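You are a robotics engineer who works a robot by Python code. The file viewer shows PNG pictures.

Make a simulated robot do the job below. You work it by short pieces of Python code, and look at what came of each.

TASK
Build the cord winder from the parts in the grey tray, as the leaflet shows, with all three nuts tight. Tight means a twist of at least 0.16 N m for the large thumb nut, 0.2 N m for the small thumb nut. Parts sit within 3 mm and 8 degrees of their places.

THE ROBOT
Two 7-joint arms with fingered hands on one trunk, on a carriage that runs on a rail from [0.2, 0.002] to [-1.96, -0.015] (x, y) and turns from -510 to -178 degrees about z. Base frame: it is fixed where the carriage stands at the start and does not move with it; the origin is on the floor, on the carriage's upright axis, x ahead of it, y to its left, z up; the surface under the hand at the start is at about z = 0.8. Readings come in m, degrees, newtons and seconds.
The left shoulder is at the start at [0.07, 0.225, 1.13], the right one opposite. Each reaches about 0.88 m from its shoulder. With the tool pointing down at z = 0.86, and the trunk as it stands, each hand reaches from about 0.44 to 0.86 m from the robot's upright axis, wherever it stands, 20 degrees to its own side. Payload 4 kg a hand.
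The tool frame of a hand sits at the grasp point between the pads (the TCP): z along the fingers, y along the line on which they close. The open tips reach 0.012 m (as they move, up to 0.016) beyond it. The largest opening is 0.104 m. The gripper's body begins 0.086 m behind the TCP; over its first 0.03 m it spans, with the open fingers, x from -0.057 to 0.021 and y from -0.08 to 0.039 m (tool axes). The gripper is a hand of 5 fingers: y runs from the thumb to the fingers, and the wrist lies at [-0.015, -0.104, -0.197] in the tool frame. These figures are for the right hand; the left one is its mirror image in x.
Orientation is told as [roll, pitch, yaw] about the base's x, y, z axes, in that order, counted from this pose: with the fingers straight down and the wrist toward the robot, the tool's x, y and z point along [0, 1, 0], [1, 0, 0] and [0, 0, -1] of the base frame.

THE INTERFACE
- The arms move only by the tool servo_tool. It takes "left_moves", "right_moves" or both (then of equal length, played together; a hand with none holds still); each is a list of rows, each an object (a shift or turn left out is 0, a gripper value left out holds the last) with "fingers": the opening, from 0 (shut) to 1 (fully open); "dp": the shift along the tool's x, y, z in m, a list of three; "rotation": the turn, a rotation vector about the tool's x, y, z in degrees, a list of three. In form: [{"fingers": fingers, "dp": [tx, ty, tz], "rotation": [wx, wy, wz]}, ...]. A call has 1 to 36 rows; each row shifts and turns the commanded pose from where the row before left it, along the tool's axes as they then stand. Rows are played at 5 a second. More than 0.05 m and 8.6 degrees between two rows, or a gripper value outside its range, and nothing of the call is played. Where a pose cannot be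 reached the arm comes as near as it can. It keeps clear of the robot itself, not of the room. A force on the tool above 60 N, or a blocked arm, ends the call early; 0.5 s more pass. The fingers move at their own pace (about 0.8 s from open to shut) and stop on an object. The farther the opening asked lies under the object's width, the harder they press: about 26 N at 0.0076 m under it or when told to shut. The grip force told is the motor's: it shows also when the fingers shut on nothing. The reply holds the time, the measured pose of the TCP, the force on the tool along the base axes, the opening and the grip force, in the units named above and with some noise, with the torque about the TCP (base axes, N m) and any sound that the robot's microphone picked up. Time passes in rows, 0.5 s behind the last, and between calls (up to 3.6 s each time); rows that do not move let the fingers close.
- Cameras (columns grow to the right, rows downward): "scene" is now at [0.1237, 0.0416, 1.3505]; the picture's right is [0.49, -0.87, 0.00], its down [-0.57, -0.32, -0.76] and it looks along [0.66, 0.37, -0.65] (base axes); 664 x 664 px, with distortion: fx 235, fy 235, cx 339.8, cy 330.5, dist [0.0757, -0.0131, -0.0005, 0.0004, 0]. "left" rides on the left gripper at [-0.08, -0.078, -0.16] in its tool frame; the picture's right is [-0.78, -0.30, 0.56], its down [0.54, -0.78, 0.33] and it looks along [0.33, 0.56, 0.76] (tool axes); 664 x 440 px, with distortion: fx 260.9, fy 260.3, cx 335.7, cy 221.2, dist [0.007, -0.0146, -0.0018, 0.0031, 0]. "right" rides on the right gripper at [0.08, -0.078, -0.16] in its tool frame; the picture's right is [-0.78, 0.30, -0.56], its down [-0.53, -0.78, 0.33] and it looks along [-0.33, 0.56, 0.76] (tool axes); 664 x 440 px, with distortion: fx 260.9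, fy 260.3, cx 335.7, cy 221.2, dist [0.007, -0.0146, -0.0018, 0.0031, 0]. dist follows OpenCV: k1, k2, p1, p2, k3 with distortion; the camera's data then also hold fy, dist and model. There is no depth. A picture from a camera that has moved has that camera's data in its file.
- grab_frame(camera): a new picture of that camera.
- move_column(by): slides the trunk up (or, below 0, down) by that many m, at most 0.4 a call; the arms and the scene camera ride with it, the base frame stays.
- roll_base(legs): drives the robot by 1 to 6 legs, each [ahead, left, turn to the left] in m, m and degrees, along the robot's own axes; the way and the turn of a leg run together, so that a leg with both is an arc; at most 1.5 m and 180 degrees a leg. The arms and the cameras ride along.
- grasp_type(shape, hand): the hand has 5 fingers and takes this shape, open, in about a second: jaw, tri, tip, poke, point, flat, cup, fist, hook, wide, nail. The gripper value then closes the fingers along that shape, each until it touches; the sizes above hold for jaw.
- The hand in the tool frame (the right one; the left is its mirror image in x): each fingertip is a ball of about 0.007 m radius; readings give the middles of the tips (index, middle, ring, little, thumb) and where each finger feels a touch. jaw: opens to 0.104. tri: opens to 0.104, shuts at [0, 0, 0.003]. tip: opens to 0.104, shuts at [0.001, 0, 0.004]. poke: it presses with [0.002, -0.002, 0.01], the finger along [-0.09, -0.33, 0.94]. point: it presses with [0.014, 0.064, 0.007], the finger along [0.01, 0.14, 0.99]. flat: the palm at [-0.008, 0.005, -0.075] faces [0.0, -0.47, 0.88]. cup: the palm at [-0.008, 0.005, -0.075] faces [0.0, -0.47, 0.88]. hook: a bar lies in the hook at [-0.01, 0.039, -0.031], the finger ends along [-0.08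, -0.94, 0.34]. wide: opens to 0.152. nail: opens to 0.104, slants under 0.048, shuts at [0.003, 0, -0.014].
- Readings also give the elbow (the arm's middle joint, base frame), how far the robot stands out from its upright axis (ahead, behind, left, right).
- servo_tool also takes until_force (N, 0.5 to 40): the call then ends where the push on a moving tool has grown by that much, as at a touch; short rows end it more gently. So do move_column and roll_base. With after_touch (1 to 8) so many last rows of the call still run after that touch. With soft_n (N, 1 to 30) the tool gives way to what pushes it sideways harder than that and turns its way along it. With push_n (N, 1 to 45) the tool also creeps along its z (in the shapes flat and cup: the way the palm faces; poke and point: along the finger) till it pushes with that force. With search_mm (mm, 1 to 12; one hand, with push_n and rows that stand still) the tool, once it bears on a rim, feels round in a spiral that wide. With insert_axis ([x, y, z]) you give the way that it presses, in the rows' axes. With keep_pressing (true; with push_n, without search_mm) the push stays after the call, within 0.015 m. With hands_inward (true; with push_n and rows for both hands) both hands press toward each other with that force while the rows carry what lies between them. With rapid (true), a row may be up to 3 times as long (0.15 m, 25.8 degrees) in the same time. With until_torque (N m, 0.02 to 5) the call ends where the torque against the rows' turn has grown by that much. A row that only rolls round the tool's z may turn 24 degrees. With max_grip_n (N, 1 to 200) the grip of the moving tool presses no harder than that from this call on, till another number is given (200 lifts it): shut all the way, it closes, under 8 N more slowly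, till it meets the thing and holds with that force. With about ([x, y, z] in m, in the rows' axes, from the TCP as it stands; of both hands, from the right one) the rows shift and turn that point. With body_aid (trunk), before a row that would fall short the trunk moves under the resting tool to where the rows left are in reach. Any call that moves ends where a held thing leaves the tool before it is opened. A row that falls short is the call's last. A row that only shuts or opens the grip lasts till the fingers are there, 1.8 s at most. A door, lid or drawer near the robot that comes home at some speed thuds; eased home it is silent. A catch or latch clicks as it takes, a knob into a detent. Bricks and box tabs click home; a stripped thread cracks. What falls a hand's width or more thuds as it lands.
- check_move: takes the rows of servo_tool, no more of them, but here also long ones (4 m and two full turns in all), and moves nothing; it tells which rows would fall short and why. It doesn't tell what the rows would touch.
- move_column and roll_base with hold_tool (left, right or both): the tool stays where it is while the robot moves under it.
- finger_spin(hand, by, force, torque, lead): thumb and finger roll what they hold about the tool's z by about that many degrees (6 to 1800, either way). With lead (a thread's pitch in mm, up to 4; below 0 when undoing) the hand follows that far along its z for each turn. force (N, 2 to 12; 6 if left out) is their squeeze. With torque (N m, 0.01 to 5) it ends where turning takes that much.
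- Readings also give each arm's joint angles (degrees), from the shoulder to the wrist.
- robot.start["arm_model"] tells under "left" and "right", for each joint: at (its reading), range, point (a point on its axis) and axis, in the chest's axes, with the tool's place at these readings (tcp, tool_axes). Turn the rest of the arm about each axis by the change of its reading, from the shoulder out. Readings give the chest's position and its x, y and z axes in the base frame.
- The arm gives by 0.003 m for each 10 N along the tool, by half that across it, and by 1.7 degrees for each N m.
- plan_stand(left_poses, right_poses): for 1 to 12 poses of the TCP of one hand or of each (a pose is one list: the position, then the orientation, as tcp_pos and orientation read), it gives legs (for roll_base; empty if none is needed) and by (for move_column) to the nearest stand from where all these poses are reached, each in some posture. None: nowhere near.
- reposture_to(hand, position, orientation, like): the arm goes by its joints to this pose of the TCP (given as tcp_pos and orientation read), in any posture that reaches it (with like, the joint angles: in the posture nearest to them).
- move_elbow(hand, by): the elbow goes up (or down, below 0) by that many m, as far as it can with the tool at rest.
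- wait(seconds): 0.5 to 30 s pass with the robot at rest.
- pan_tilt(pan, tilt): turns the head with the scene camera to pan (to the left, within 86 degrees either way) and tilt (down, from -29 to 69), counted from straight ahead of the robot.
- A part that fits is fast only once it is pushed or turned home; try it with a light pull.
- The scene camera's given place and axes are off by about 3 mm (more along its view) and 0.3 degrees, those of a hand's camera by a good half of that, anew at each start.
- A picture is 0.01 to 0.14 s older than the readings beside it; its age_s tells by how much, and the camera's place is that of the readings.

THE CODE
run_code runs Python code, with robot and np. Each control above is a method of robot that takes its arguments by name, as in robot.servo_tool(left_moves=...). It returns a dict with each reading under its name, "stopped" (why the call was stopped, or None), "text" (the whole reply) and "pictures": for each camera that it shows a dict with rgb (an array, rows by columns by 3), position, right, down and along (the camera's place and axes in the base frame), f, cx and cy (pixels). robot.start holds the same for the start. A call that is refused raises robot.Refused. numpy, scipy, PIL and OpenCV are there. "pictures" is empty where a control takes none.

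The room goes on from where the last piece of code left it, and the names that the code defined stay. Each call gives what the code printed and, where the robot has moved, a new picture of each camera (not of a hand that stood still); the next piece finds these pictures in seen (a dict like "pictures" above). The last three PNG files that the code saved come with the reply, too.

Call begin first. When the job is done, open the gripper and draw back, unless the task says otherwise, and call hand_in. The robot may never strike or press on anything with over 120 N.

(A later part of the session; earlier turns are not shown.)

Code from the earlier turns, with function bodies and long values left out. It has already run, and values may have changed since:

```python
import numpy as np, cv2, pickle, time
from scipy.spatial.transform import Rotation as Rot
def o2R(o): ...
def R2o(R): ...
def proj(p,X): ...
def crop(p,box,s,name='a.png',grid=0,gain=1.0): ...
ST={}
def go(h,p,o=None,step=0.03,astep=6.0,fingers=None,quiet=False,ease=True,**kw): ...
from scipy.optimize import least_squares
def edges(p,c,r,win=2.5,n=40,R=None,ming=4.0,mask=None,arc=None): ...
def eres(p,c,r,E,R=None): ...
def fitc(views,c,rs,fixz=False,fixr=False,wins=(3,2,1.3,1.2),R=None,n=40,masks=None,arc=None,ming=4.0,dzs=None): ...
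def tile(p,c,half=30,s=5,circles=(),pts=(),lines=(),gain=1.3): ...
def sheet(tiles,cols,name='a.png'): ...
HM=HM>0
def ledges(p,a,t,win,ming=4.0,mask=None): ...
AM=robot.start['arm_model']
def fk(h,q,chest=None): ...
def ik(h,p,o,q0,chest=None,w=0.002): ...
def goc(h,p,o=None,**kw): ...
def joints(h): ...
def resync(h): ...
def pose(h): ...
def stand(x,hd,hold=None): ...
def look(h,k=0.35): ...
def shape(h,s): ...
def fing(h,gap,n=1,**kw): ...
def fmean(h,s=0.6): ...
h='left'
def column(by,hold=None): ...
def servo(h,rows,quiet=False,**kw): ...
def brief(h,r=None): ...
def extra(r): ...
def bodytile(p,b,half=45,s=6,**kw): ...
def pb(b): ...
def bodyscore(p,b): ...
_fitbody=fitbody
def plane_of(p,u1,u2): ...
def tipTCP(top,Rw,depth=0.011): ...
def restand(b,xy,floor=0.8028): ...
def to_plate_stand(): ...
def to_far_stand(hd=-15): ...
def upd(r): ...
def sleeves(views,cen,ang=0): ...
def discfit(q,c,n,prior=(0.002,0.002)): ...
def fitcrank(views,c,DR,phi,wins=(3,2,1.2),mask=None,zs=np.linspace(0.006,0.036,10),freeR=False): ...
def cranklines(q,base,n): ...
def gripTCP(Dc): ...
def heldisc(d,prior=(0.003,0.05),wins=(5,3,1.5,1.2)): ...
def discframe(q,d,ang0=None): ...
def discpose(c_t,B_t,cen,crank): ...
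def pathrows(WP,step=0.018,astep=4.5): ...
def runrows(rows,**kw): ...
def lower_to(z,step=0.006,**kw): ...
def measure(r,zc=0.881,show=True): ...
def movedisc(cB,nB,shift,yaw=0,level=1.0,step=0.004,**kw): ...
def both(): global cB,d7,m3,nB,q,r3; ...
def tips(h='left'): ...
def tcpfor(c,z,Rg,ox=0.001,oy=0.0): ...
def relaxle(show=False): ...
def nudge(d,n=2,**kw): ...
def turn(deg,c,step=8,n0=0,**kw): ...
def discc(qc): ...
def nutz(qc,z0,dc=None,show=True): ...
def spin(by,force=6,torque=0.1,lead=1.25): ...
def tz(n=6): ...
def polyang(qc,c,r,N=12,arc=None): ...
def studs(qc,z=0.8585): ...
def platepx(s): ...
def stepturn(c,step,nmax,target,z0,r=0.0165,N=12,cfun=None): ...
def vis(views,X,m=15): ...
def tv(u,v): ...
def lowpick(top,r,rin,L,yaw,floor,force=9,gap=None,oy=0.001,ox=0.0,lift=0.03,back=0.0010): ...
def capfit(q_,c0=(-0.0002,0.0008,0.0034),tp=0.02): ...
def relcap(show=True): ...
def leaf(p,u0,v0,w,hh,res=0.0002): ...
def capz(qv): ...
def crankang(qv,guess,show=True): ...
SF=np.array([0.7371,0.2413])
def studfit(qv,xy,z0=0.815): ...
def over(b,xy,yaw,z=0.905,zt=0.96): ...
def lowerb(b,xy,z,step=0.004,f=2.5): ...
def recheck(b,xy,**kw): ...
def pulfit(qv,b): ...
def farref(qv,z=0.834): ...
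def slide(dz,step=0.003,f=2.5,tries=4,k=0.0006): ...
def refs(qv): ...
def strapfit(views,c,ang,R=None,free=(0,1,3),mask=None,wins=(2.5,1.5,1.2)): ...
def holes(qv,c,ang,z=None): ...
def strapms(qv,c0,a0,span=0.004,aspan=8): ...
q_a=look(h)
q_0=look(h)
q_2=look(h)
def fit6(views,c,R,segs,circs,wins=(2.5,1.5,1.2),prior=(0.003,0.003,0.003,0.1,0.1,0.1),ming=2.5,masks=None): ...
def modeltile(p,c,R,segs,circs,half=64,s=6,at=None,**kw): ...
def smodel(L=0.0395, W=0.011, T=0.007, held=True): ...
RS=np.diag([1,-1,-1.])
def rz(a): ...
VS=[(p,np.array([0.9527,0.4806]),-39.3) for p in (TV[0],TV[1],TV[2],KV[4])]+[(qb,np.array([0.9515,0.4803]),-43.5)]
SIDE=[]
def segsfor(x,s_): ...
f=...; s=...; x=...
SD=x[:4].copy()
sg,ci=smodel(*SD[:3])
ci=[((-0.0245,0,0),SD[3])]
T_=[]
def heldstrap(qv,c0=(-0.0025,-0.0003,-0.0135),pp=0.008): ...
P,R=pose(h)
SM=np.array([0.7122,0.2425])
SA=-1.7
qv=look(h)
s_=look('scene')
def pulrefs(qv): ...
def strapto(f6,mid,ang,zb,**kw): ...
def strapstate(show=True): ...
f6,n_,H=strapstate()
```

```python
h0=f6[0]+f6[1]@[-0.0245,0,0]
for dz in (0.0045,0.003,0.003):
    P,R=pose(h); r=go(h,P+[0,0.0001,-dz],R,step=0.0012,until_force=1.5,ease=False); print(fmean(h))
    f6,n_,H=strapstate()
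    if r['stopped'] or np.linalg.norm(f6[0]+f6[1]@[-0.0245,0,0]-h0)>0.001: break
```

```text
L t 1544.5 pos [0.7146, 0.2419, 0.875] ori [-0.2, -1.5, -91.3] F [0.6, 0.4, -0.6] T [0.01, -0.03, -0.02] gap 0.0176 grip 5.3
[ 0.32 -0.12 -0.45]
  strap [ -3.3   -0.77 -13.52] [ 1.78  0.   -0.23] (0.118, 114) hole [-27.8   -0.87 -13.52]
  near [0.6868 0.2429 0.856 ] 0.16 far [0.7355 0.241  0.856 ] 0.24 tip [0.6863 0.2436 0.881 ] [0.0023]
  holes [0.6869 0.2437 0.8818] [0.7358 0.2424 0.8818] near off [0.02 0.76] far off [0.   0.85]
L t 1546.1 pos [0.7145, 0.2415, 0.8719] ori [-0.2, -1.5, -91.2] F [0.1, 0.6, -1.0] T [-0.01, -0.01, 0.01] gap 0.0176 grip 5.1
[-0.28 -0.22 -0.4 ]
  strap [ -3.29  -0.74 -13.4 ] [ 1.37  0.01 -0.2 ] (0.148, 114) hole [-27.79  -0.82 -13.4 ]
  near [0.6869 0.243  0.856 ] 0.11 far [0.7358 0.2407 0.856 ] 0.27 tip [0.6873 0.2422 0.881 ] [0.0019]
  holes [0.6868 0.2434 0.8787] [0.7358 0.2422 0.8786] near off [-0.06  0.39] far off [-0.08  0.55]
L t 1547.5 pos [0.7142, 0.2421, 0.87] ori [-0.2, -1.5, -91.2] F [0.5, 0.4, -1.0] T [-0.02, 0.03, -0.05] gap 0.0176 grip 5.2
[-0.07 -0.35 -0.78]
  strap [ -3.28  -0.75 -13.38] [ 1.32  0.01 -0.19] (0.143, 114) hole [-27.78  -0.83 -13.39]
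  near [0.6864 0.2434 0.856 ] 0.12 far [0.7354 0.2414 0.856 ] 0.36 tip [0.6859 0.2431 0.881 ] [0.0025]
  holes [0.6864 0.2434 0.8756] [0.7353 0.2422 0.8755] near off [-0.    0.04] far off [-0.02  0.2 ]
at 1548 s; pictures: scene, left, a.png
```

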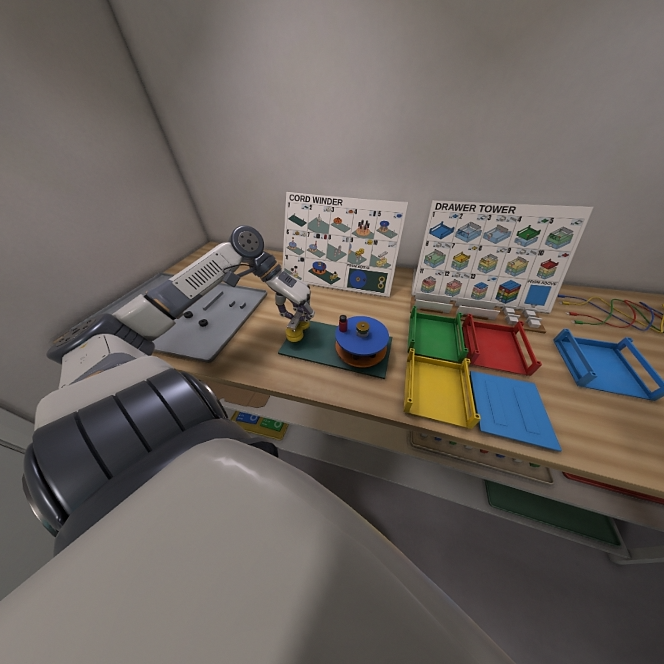

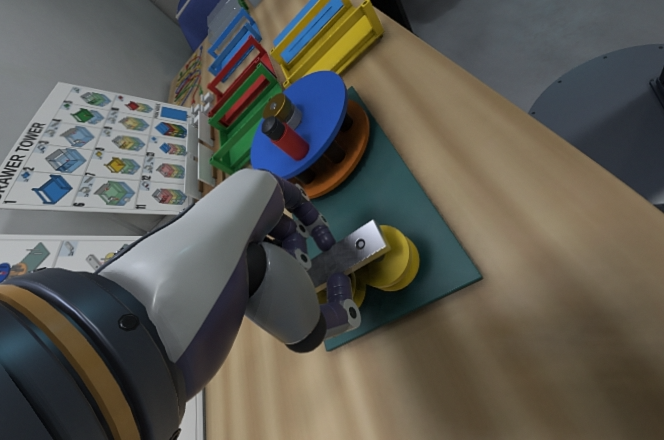

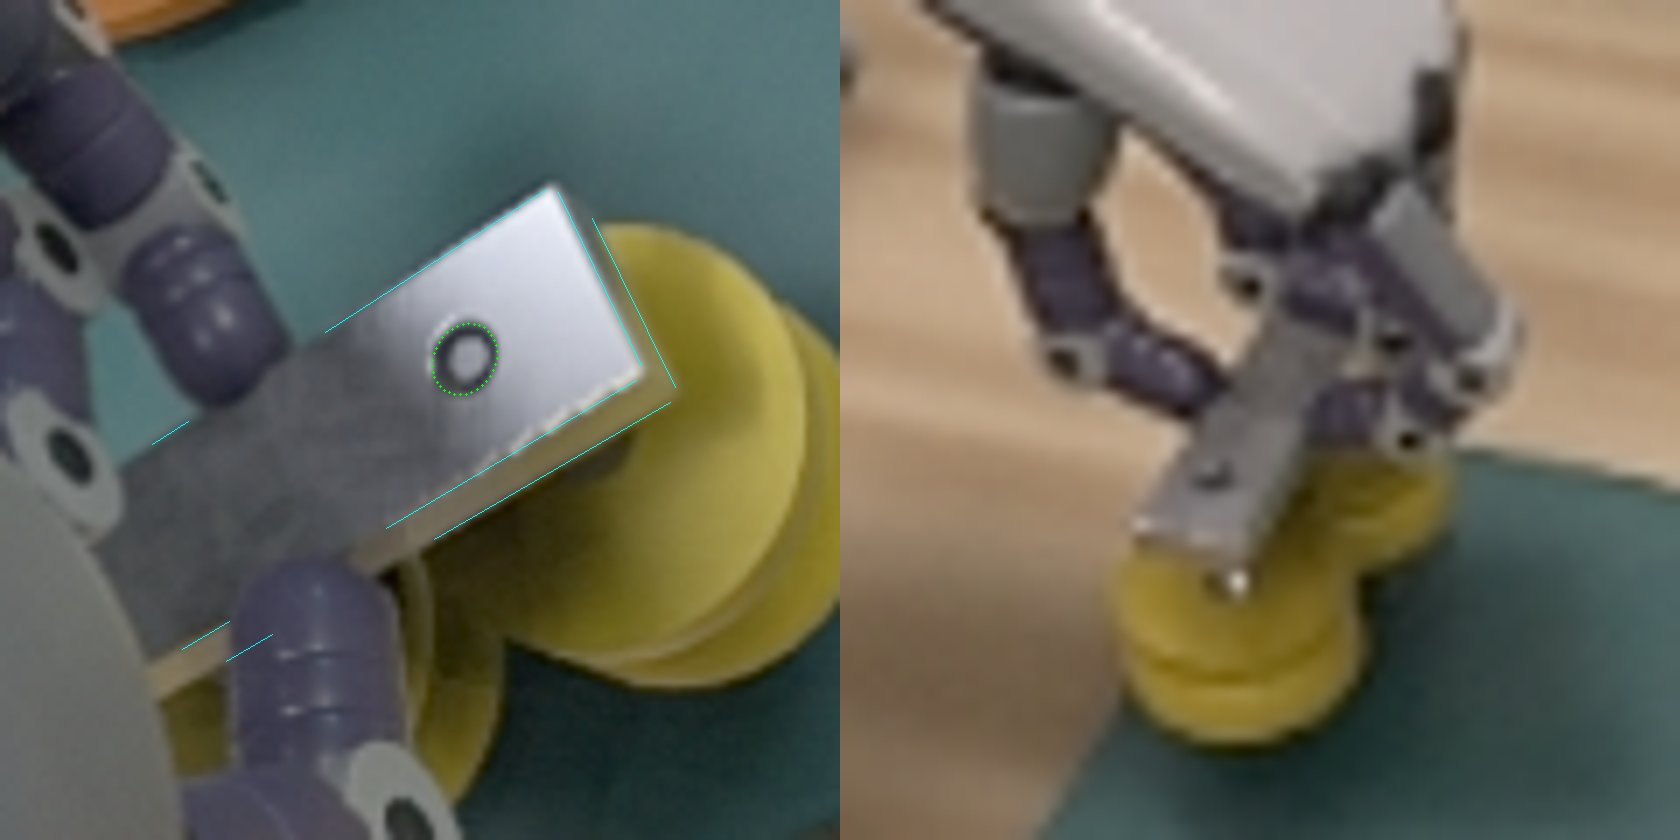

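```python
P,R=pose(h); r=go(h,P+[0,0,-0.021],R,step=0.002,until_force=2); print(fmean(h),r.get('left_touch'))
f6,n_,H=strapstate()
```

```text
L t 1551.4 pos [0.7156, 0.2427, 0.8519] ori [-0.2, -1.5, -91.2] F [0.3, -0.1, 0.1] T [-0.01, 0.0, -0.05] gap 0.018 grip 4.9
  > stopped in row 14 (left hand): FORCE
[-0.21  0.06  0.35] [[-0.0012, 0.0104, -0.0122], None, None, None, [-0.0017, -0.0122, -0.0136]]
  strap [ -2.86  -0.48 -13.23] [ 0.34 -0.01 -0.08] (0.152, 97) hole [-27.36  -0.52 -13.23]
  near [0.6868 0.2435 0.856 ] 0.08 far [0.736 0.242 0.856] 0.27 tip [0.6866 0.2438 0.881 ] [0.0027]
  holes [0.687  0.2434 0.858 ] [0.736  0.2422 0.858 ] near off [ 0.24 -0.14] far off [0.22 0.08]
at 1552 s; pictures: scene, left, a.png
```

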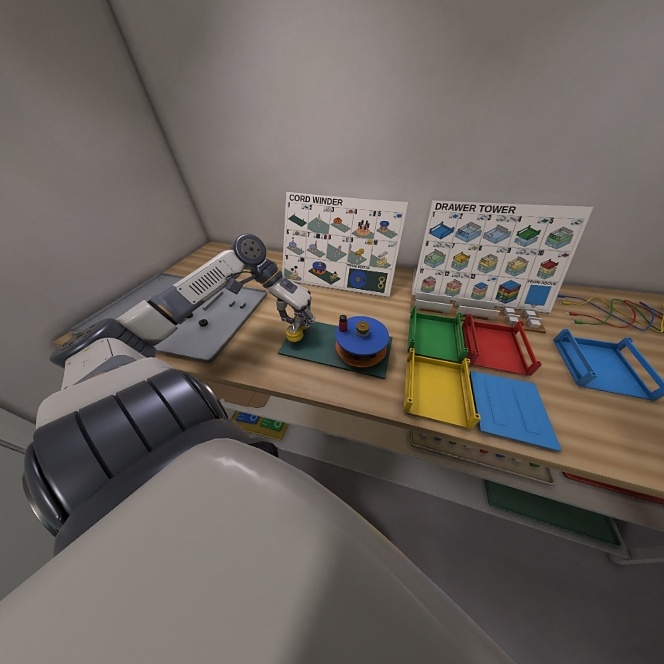

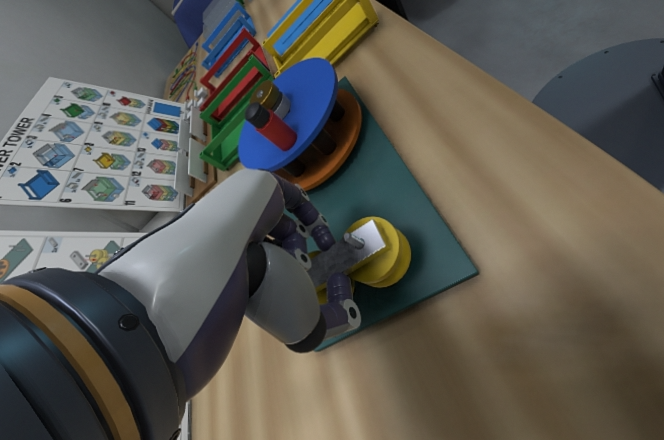

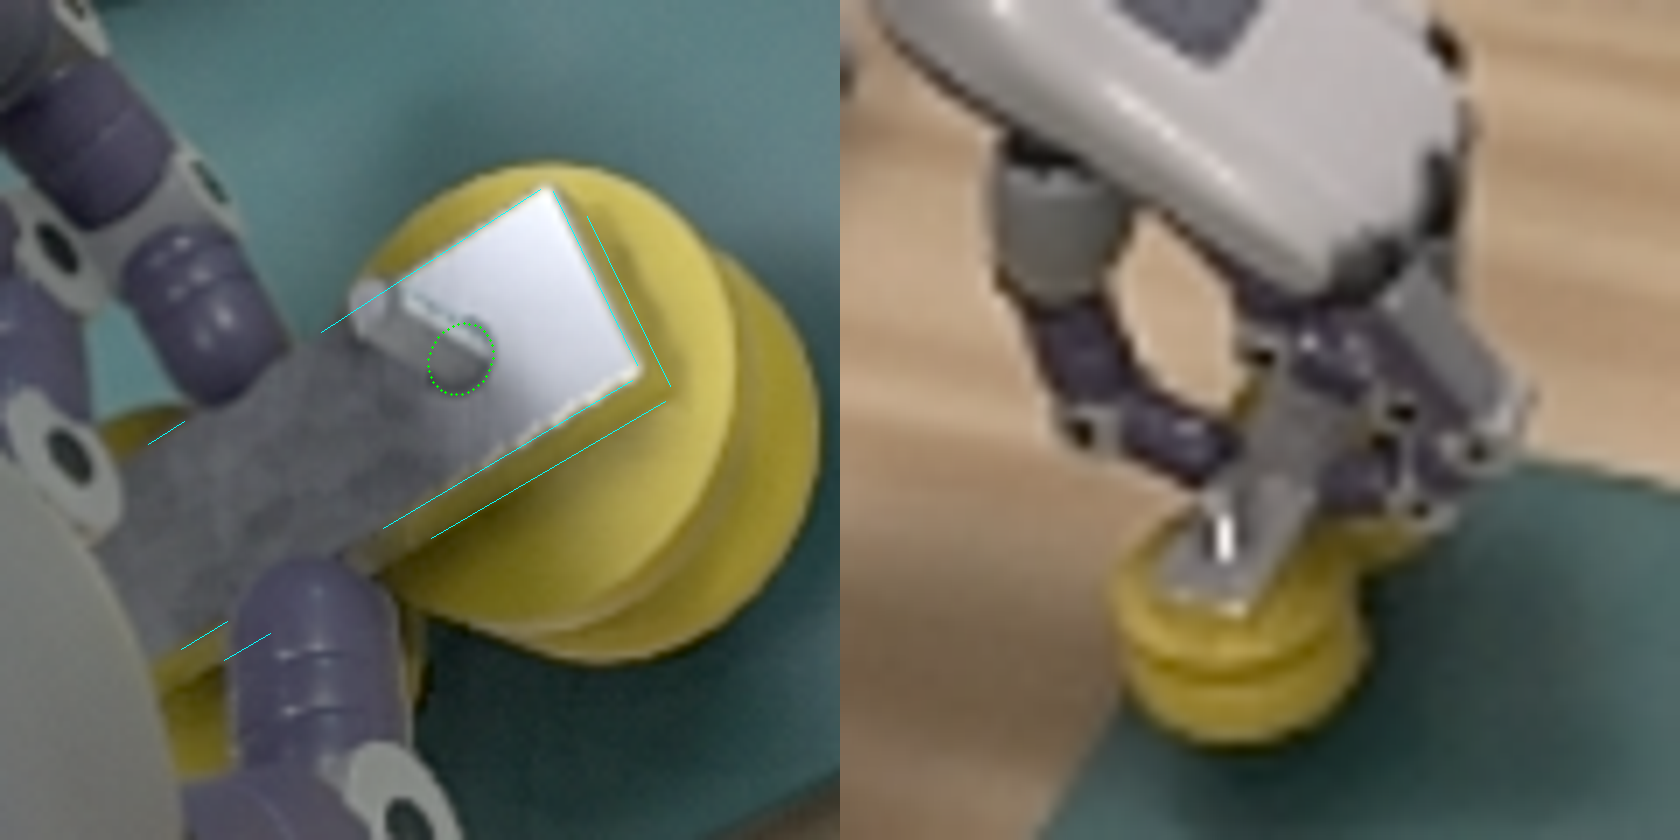

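```python
servo(h,[{'fingers':g/0.104} for g in (0.024,0.029,0.034)]+[{}],quiet=True)
P,R=pose(h); go(h,P+[0,0,0.02],R,step=0.004,until_force=3); go(h,P+[0,0,0.09],R,step=0.012,quiet=True)
shape(h,'tri'); fing(h,0.04,1,quiet=True)
WV=[look(h)]
goc(h,[0.735,0.27,0.93],[0,0,-50],quiet=True); WV.append(look(h))
goc(h,[0.735,0.29,0.93],[0,0,0],quiet=True); WV.append(look(h))
sheet([tile(p,np.r_[SM,0.865],55,5) for p in WV],3,'b.png')
NVV=[]
for P_,yaw in (([0.70,0.54,0.92],10),([0.70,0.60,0.875],20),([0.69,0.56,0.875],60),([0.70,0.58,0.875],-20)):
    goc(h,P_,[0,0,yaw],quiet=True); NVV.append(look(h))
joints(h); T_=[]; NUT={}
for nm,c in (('n1',[0.7087,0.6136,0.8165]),('n2',[0.6876,0.5453,0.8168])):
    V=vis(NVV,c); NUT[nm]=fitc(V,c,[0.0118,0.003],ming=2.5); print(nm,len(V),NUT[nm]); f=NUT[nm]
    T_+=[tile(p,f[0],30,7,circles=[(f[0],r) for r in f[1]]+[(np.r_[f[0][:2],0.8028],f[1][0])],gain=2) for p in (V+V)[:4]]
sheet(T_,4)
```

```text
L t 1555.8 pos [0.7153, 0.2421, 0.8713] ori [-0.2, -1.5, -91.3] F [0.6, 0.3, 0.1] T [0.01, 0.0, 0.0] gap 0.0342 grip 0.0
   j [-27.5, 55.1, 75.0, 76.3, 72.4, -90.4, -43.3] elbow [0.3606, 0.4693, 0.9448] out [0.491, 2.159, 0.821, 1.113]
n1 1 (array([0.7085, 0.6144, 0.8165]), array([0.0117, 0.0033]), 0.07, 83)
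n2 4 (array([0.6882, 0.5461, 0.8154]), array([0.0117, 0.0034]), 0.29, 322)
at 1576 s; pictures: scene, left, b.png, a.png
```

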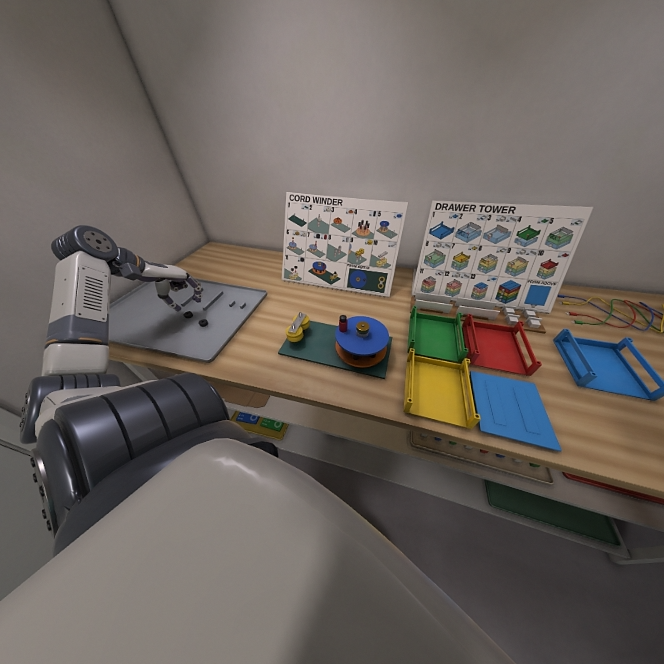

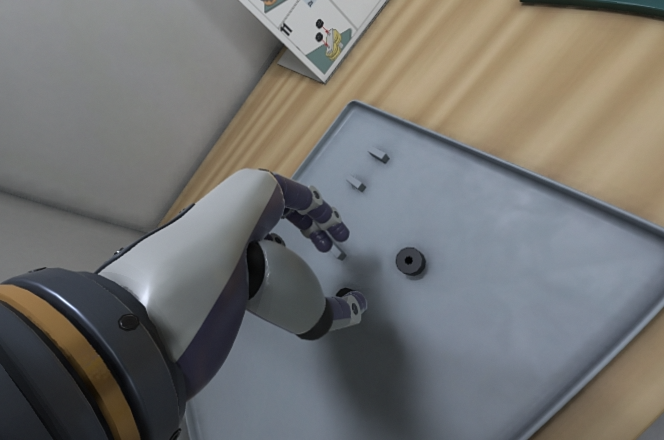

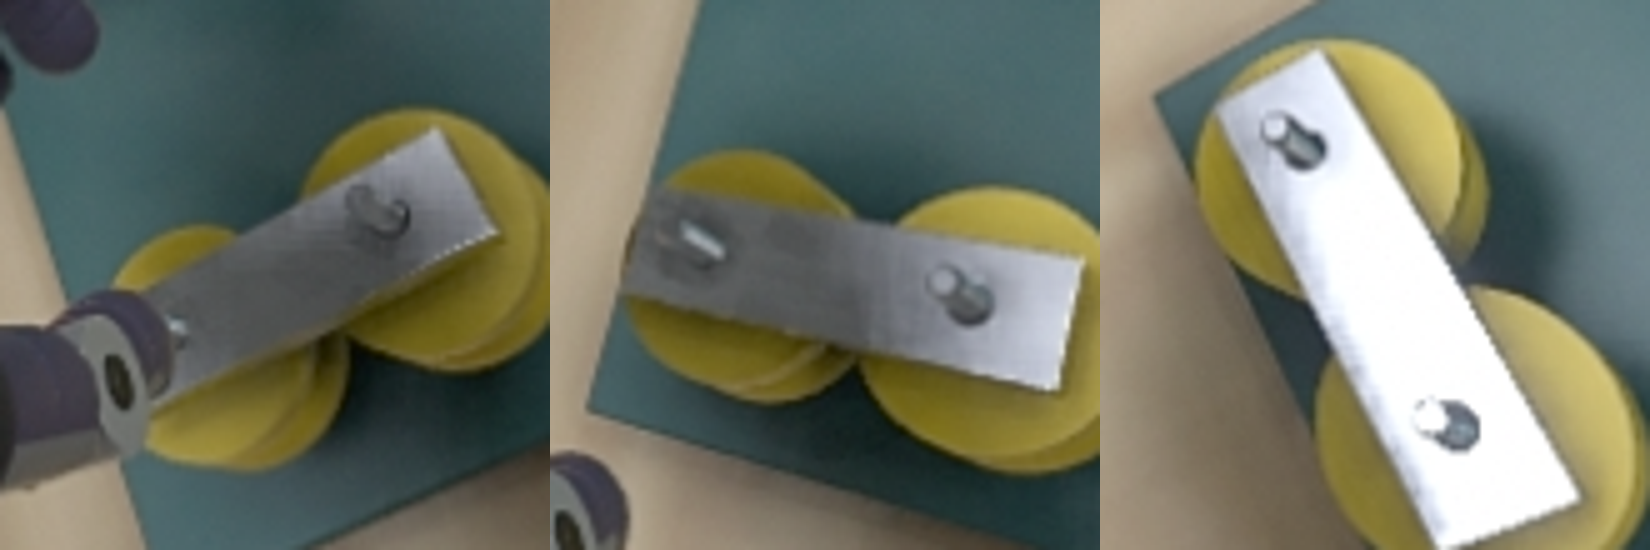

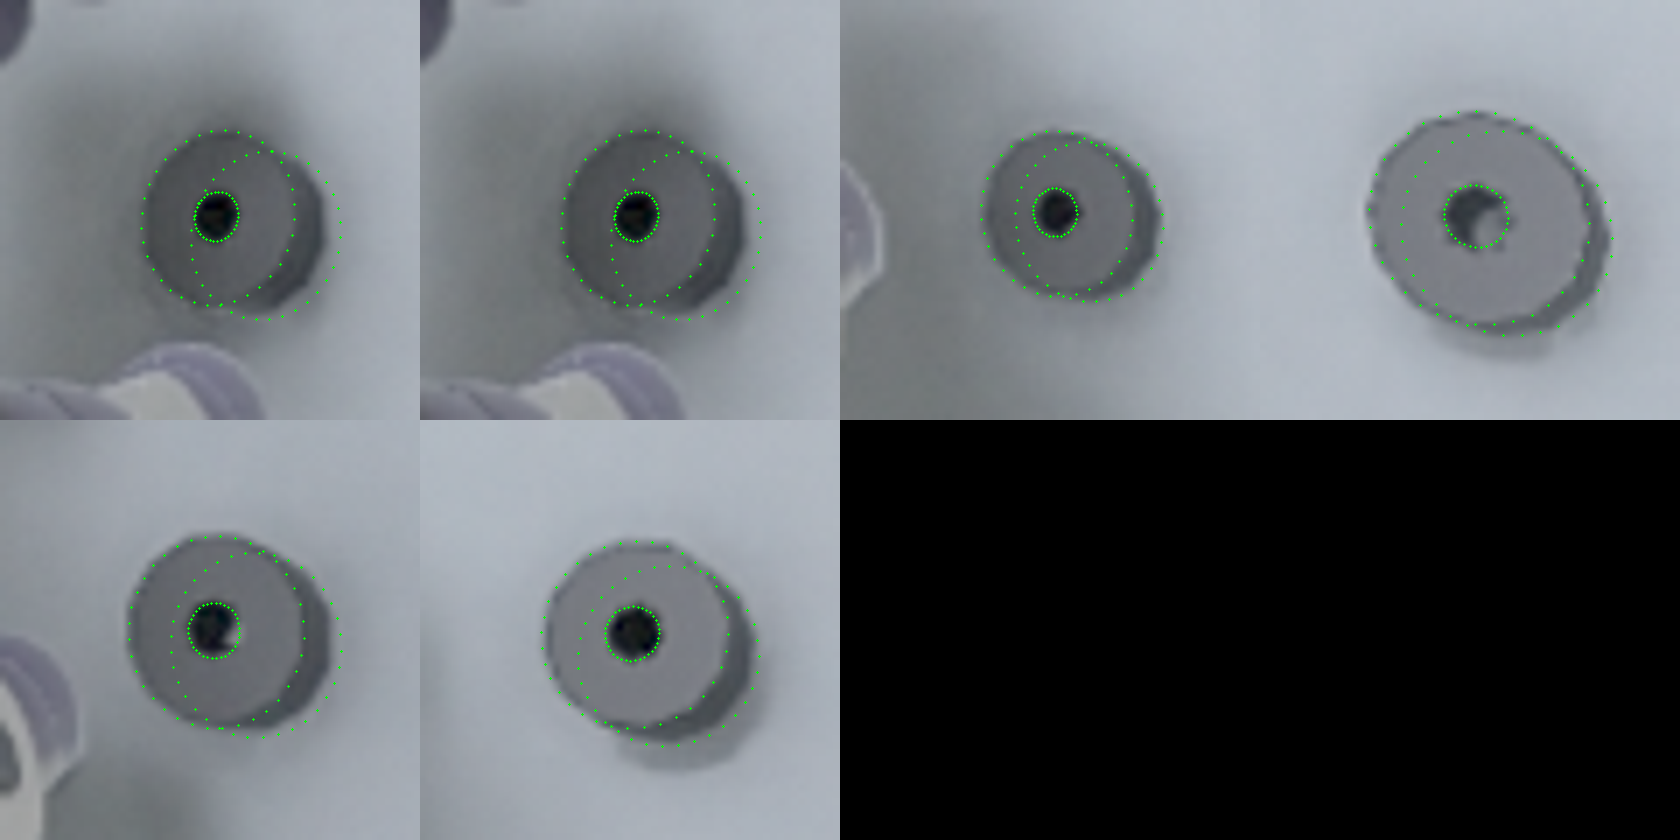

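```python
goc(h,[0.69,0.55,0.90],[0,0,15],quiet=True)
r=upd(robot.move_elbow(hand=h,by=0.14)); resync(h); joints(h); extra(r)
bn=lowpick([0.6881,0.546,0.8158],0.0117,0.0033,0.0095,15,0.8028,force=10,gap=0.038,oy=0.001,lift=0.03,back=0.0006)
```

```text
j [77.8, 29.8, 87.2, 99.8, -43.4, -97.5, -82.8] elbow [0.6413, 0.225, 1.0399] out [0.492, 2.159, 0.789, 1.113]
  top [688.44 545.99 815.8 ] bot [688.44 545.98 806.3 ] tilt [-0.  0.] 0.1
  top [689.11 545.95 815.8 ] bot [689.11 545.95 806.3 ] tilt [-0.  0.] 0.12
floor at tcp z 0.8162 True
L t 1591.3 pos [0.6871, 0.5455, 0.8163] ori [-0.2, 0.3, 15.3] F [1.0, -0.1, 0.7] T [0.01, 0.02, 0.02] gap 0.016 grip 10.1
  touch [[-0.005, 0.01, 0.0042], [0.0048, 0.0095, 0.0043], None, None, [-0.0011, -0.0122, 0.0029]]
  top [0.08 1.29 1.21] bot [-0.3   2.75 10.59] tilt [ 2.34 -8.85] 0.25
L t 1593.1 pos [0.6872, 0.5453, 0.8478] ori [-0.2, 0.4, 15.3] F [0.0, -0.2, -0.3] T [0.0, 0.0, 0.0] gap 0.016 grip 9.7
  top [-0.08  1.32  1.21] bot [ 0.47  2.94 10.55] tilt [-3.33 -9.85] 0.22
at 1593 s; pictures: scene, left, a.png
```

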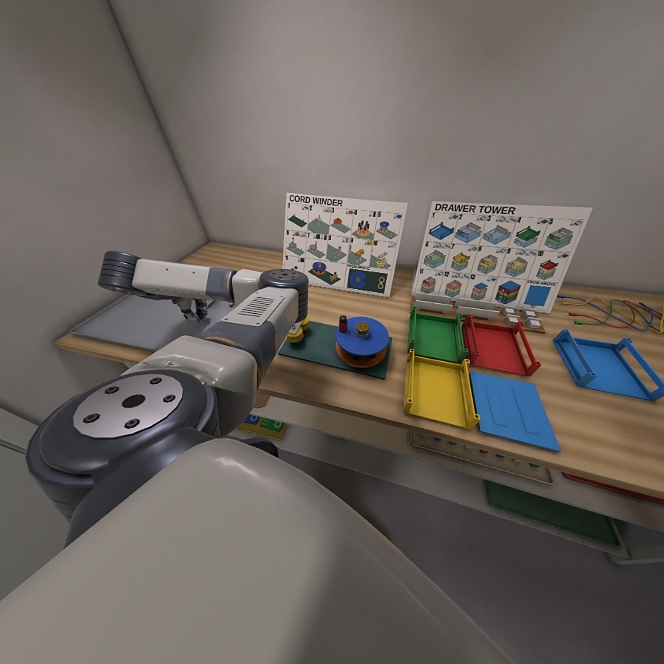

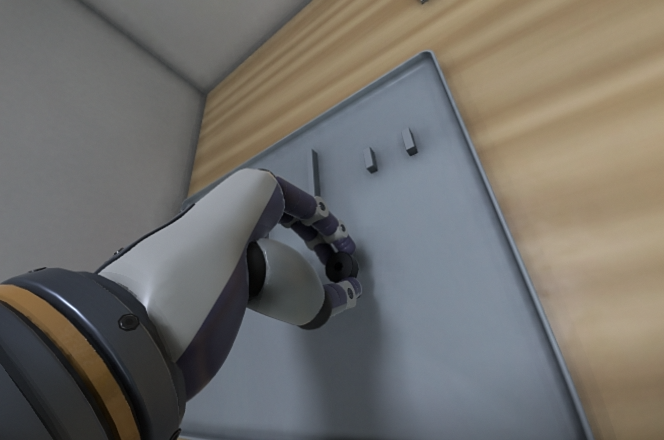

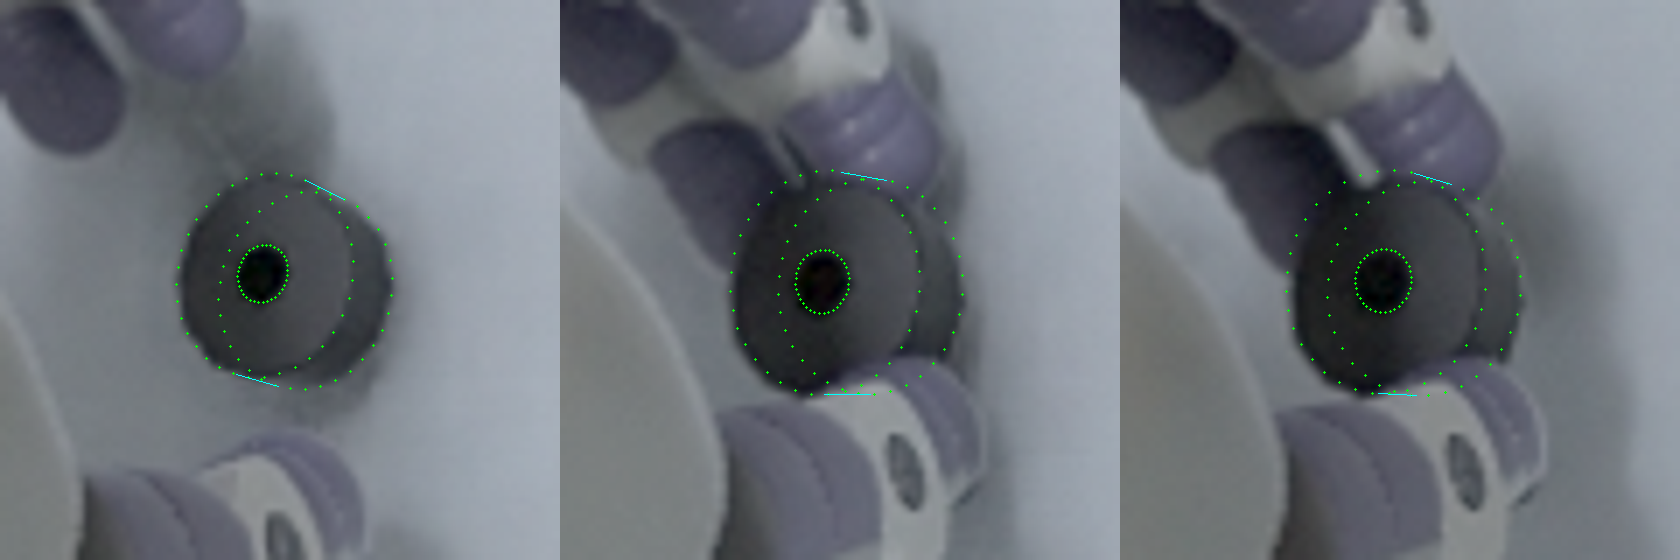

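```python
P,R=pose(h); r=go(h,P-[0,0,0.031],R,step=0.004,until_force=2)
servo(h,[{'fingers':g/0.104} for g in (0.021,0.026,0.032,0.038)]+[{}],quiet=True)
P,R=pose(h); go(h,P+[0,0,0.02],R,step=0.005,quiet=True); goc(h,P+[0,0,0.12],R,step=0.015); joints(h)
q_now=np.array(ST['left_joint angles']); Pf,Rf,J=fk(h,q_now); print(J.round(3)); print(np.array(AM[h]['range']))
# elbow circle at the pose where it swung
W=np.array([0.69,0.55,0.90])+o2R([0,0,15])@[0.015,-0.104,-0.197]; S_=J[1]; l1=np.linalg.norm(J[3]-J[1]); l2=np.linalg.norm(J[5]-J[3]); D=np.linalg.norm(W-S_); a_=(l1*l1-l2*l2+D*D)/(2*D); rr=np.sqrt(l1*l1-a_*a_); u=(W-S_)/D; cc=S_+a_*u
e1=np.cross(u,[0,0,1.]); e1/=np.linalg.norm(e1); e2=np.cross(e1,u)
print(l1,l2,D,rr); print(np.array([cc+rr*(np.cos(t)*e1+np.sin(t)*e2) for t in np.radians(np.arange(180,361,22.5))]).round(3))
s_=look('scene'); crop(s_,(60,240,420,400),4,'a.png',gain=1.2)
```

```text
L t 1595.6 pos [0.6864, 0.5457, 0.8157] ori [-0.2, 0.2, 15.3] F [0.6, 0.6, 0.3] T [-0.02, 0.01, -0.03] gap 0.0156 grip 10.6
L t 1601.8 pos [0.6871, 0.5467, 0.9362] ori [-0.2, 0.2, 15.3] F [0.3, 0.1, -0.6] T [0.0, -0.02, 0.02] gap 0.0375 grip 0.1
   j [79.5, 30.3, 82.2, 100.5, -45.8, -101.2, -80.4] elbow [0.6383, 0.2294, 1.0586] out [0.491, 2.159, 0.784, 1.113]
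[[0.279 0.113 1.107]
 [0.309 0.176 1.107]
 [0.409 0.186 1.091]
 [0.641 0.229 1.058]
 [0.636 0.331 1.081]
 [0.584 0.535 1.135]
 [0.615 0.543 1.091]]
[[ -66.  170.]
 [ -23.  147.]
 [-147.  147.]
 [   2.  144.]
 [-164.  164.]
 [-115.  115.]
 [-172.  172.]]
0.34061048819693207 0.3206271727433394 0.45550560078246016 0.2394304220255598
[[0.266 0.514 1.101]
 [0.279 0.501 1.01 ]
 [0.319 0.469 0.932]
 [0.38  0.42  0.88 ]
 [0.453 0.364 0.862]
 [0.526 0.309 0.88 ]
 [0.588 0.263 0.932]
 [0.63  0.232 1.01 ]
 [0.646 0.223 1.101]]
at 1602 s; pictures: scene, left, a.png
```

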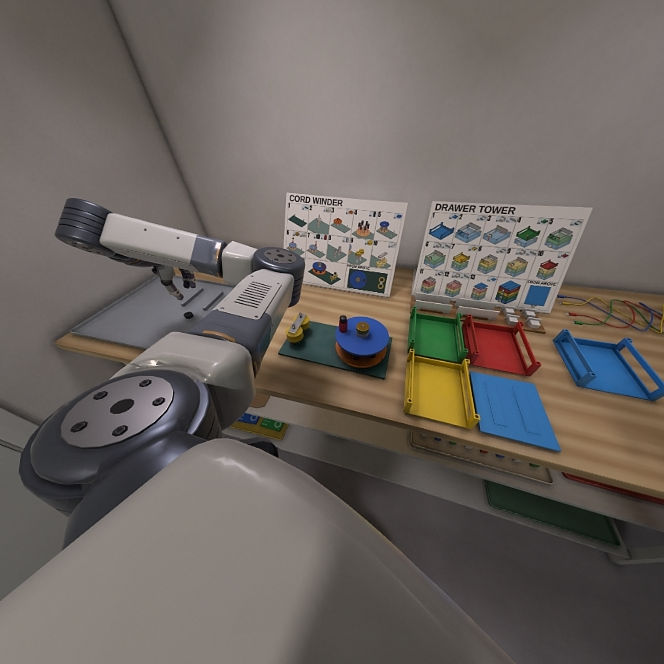

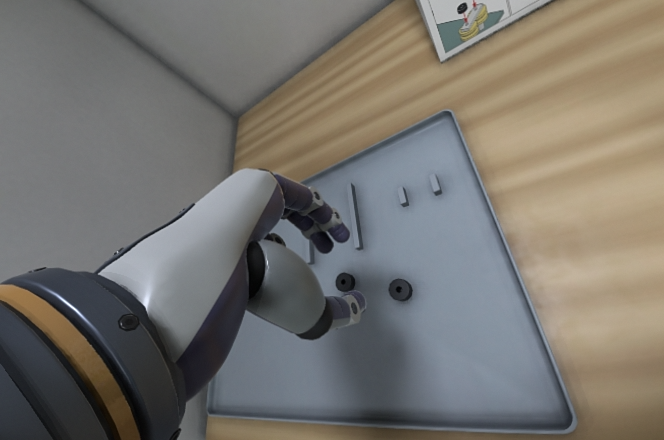

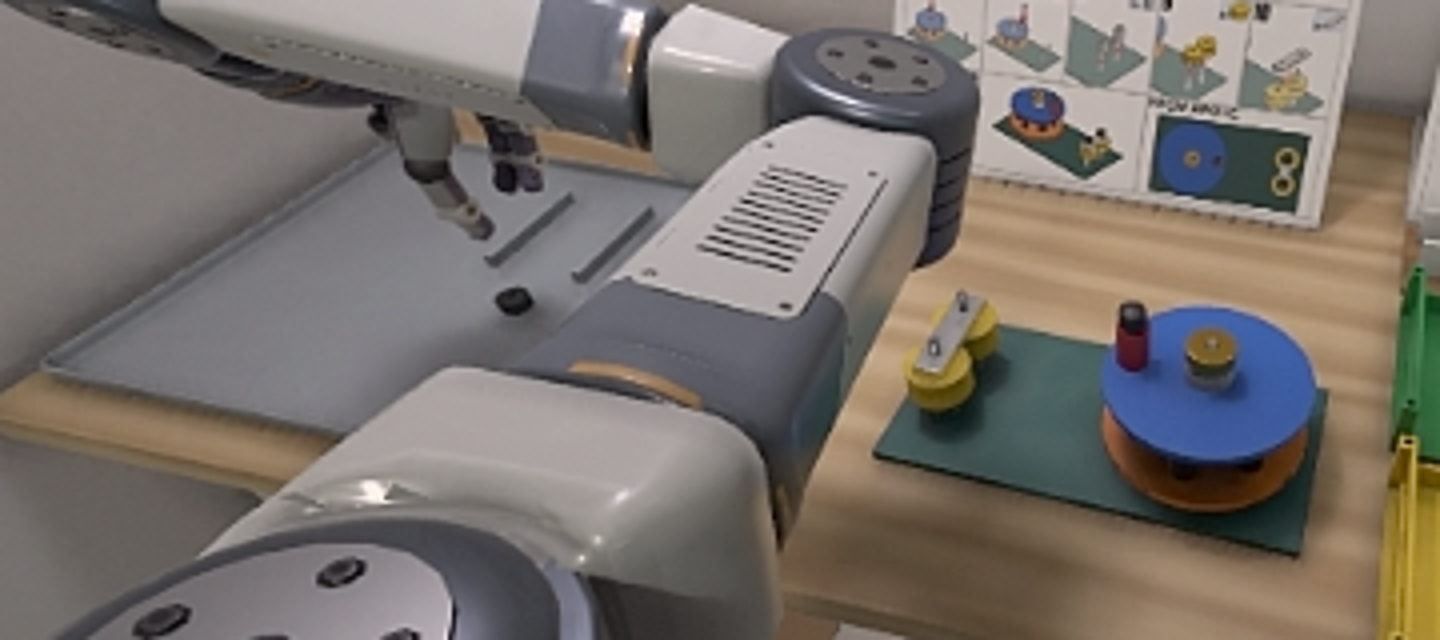

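```python
column(0.20); brief(h); brief('right')
P,R=pose(h); q_now=np.array(ST['left_joint angles'])
tgt=np.array([0.74,0.45,P[2]]); qt_,e,m=ik(h,tgt,[0,0,15],np.array([80,105,-80,105,65,-60,40.]),w=0.0005); print(qt_.round(0),e,m)
for s in np.linspace(0,1,9):
    Pf,Rf,J=fk(h,q_now+(qt_-q_now)*s); print(round(s,2),'tcp',Pf.round(2),'elbow',J[3].round(2),'wrist',J[5].round(2))
```

```text
chest [0.1509, 0.0004, 1.3032] None
L t 1604.8 pos [0.6866, 0.5455, 1.1365] ori [-0.4, 0.4, 15.3] F [-0.3, -0.7, 0.2] T [-0.01, 0.0, -0.01] gap 0.0375 grip 0.1
R t 1604.8 pos [0.423, -0.4453, 1.2272] ori [-0.1, -0.1, -14.8] F [-0.1, 0.3, -0.2] T [0.0, -0.01, -0.02] gap 0.0163 grip 0.2
[ 78. 116. -78. 108.  73. -59.  39.] 2.820691105554416e-06 30.65226198536176
0.0 tcp [0.69 0.55 1.14] elbow [0.64 0.23 1.26] wrist [0.58 0.53 1.33]
0.12 tcp [0.67 0.64 1.31] elbow [0.63 0.29 1.27] wrist [0.54 0.53 1.46]
0.25 tcp [0.66 0.64 1.49] elbow [0.61 0.34 1.28] wrist [0.51 0.49 1.55]
0.38 tcp [0.67 0.58 1.62] elbow [0.57 0.39 1.29] wrist [0.51 0.42 1.61]
0.5 tcp [0.73 0.49 1.65] elbow [0.54 0.43 1.3 ] wrist [0.54 0.37 1.62]
0.62 tcp [0.8  0.42 1.59] elbow [0.49 0.46 1.31] wrist [0.59 0.33 1.59]
0.75 tcp [0.84 0.4  1.46] elbow [0.44 0.49 1.32] wrist [0.64 0.34 1.52]
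0.88 tcp [0.82 0.42 1.29] elbow [0.38 0.51 1.33] wrist [0.66 0.38 1.43]
1.0 tcp [0.74 0.45 1.14] elbow [0.32 0.51 1.33] wrist [0.64 0.44 1.33]
at 1605 s; pictures: scene, right, left
```

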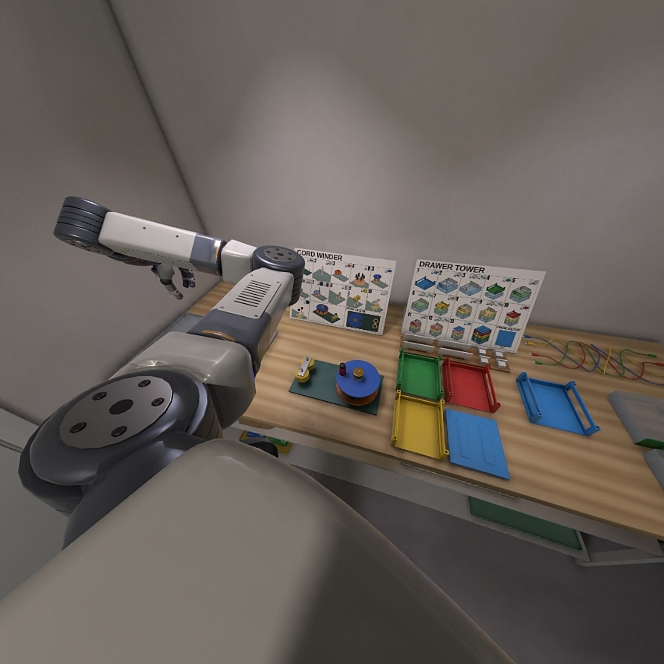

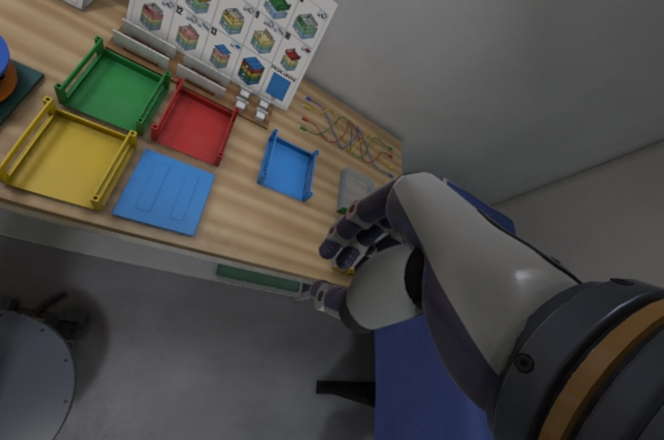

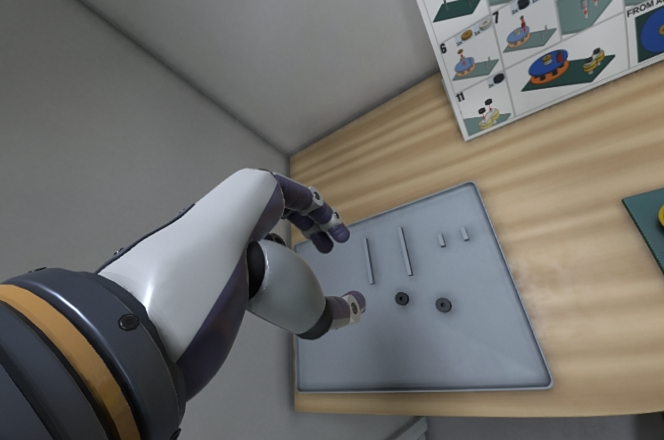

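```python
try:
    r=upd(robot.reposture_to(hand=h,position=[float(x) for x in tgt],orientation=[0,0,15],like=[float(x) for x in qt_])); resync(h); brief(h); joints(h); extra(r)
except robot.Refused as e: print('refused',e)
```

```text
L t 1610.0 pos [0.7389, 0.4495, 1.1365] ori [-0.2, 0.1, 15.0] F [0.1, -0.6, 0.3] T [0.0, -0.01, -0.01] gap 0.0376 grip 0.0
   j [74.4, 116.7, -76.6, 108.2, 74.0, -56.7, 39.4] elbow [0.3224, 0.5114, 1.3463] out [0.492, 2.159, 0.719, 1.113]
at 1610 s; pictures: scene, left
```

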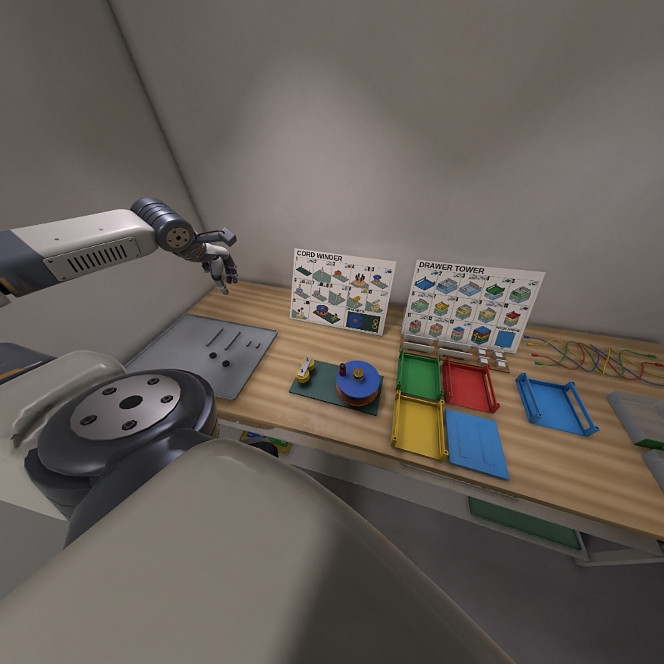

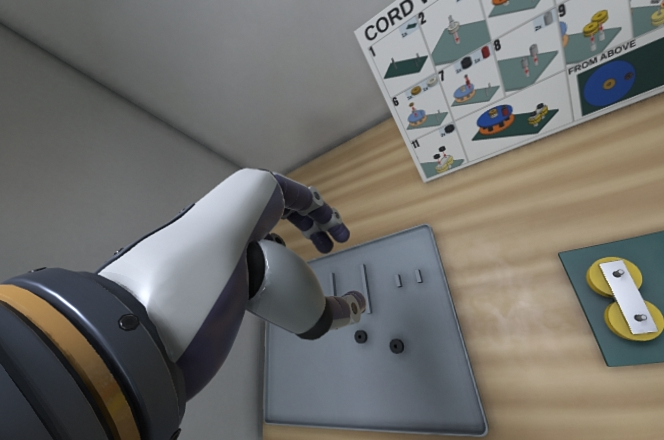

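```python
stand(0.09,-25); column(-0.17); brief(h); joints(h)
def nutfit(qt,c,ax=(0,0,-1.),tp=0.15,zp=0.0003):
    best=None
    for dx,dy in ((0,0),(1,0),(-1,0),(0,1),(0,-1)):
        b=_fitbody(qt,np.array(c)+[dx*0.001,dy*0.001,0],ax,0.0116,0.0033,0.0093,wins=(2.5,1.5,1.2),tprior=tp,zprior=zp); b['score']=bodyscore(qt,b)
        if best is None or b['score']>best['score']: best=b
    return best
def picknut(top,yaw):
    Rg=o2R([0,0,yaw]); Rg2=Rg@Rot.from_rotvec([np.radians(-1.5),0,0]).as_matrix(); top=np.array(top,float)
    if abs(ST[h+'_finger_gap']-0.036)>0.003: fing(h,0.036,1,quiet=True)
    goc(h,tcpfor(top,0.865,Rg,0,0.0005),Rg2,step=0.02,quiet=True); q1=look(h)
    f1=fitc([q1],top,[0.0116,0.0033],fixz=True,wins=(5,3,2,1.3),ming=2.5)
    goc(h,tcpfor(f1[0],0.835,Rg,0,0.0005),Rg2,step=0.01,quiet=True); q2=look(h)
    f2=fitc([q2],f1[0],[0.0116,0.0033],fixz=True,ming=2.5); print(f1,f2)
    if np.linalg.norm(f1[0]-f2[0])>0.0022: raise RuntimeError('doubt')
    r=go(h,tcpfor(f2[0],0.8178,Rg,0,0.0005),Rg2,step=0.004,until_force=2.5); q3=look(h)
    f3=fitc([q3],f2[0],[0.0116,0.0033],fixz=True,ming=2.5); ct=q3['Rt'].T@(f3[0]-q3['tcp']); b0=nutfit(q3['tool'],ct,q3['Rt'].T@[0,0,1.]); print('open',ct); pb(b0)
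    servo(h,[{'fingers':g/0.104} for g in (0.030,0.026,0.022)]+[{}],quiet=True,max_grip_n=5)
    r=fing(h,0,1,quiet=True); r=servo(h,[{}]*2,quiet=True); q4=look(h); b1=nutfit(q4['tool'],ct); pb(b1); print(r.get('left_touch'))
    r=servo(h,[{}]*6,push_n=2.5); r=servo(h,[{}]*3,max_grip_n=9,quiet=True); q5=look(h); b2=nutfit(q5['tool'],ct-[0,0,0.0004]); pb(b2); print(r.get('left_touch'))
    P,R=pose(h); go(h,P+[0,0,0.03],R,step=0.007); q6=look(h); b3=nutfit(q6['tool'],b2['c']); pb(b3)
    sheet([bodytile(q_['tool'],b,30,7,gain=2) for q_,b in ((q3,b0),(q4,b1),(q5,b2),(q6,b3))]+[tile(q_['tool'],(b['c']+b['bot'])/2,30,7,gain=2) for q_,b in ((q3,b0),(q4,b1),(q5,b2),(q6,b3))],4)
    return b3
bn=picknut([0.6881,0.546,0.8158],15)
```

```text
stand [  0.092 -24.953] chest z 1.3048 None
chest [0.089, 0.0009, 1.1338] None
L t 1614.5 pos [0.6788, 0.4498, 0.9657] ori [-0.1, -0.1, 15.1] F [-0.6, -0.4, 0.0] T [0.01, 0.0, 0.0] gap 0.0376 grip 0.0
   j [73.5, 116.9, -75.7, 108.1, 74.5, -56.6, 39.3] elbow [0.2634, 0.5118, 1.1802] out [0.491, 2.104, 0.719, 1.087]
(array([0.6867, 0.5462, 0.8158]), array([0.0117, 0.0033]), 0.09, 83) (array([0.6871, 0.5451, 0.8158]), array([0.0116, 0.0034]), 0.1, 83)
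L t 1620.5 pos [0.6876, 0.5446, 0.8165] ori [0.2, -1.4, 14.9] F [0.1, -0.2, -0.6] T [0.0, 0.0, 0.01] gap 0.0376 grip 0.1
open [ 0.0001 -0.0004  0.002 ]
  top [ 0.09 -0.45  1.98] bot [-0.07 -0.46 11.28] tilt [0.98 0.08] 0.13
  top [-0.58  1.8   1.98] bot [-1.06  2.07 11.26] tilt [ 2.92 -1.64] 0.08
[[-0.0049, 0.0124, 0.003], [0.0056, 0.0121, 0.0046], None, None, [-0.0006, -0.0103, 0.0026]]
L t 1625.7 pos [0.6871, 0.546, 0.8169] ori [0.3, -1.4, 14.9] F [-0.5, -0.6, 2.1] T [0.02, 0.05, 0.05] gap 0.0198 grip 5.3
  top [-0.36  2.28  1.58] bot [-0.58  2.37 10.88] tilt [ 1.33 -0.54] 0.15
[[-0.0056, 0.012, 0.0041], [0.0065, 0.0121, 0.0033], None, None, [0.0, -0.0102, 0.0034]]
L t 1628.4 pos [0.6867, 0.5454, 0.845] ori [0.3, -1.4, 14.9] F [0.2, 0.1, -0.3] T [0.02, -0.01, 0.0] gap 0.0182 grip 6.3
  top [-0.63  1.81  1.58] bot [-0.3   1.34 10.86] tilt [-1.98  2.89] 0.15
at 1628 s; pictures: scene, right, left, a.png
```

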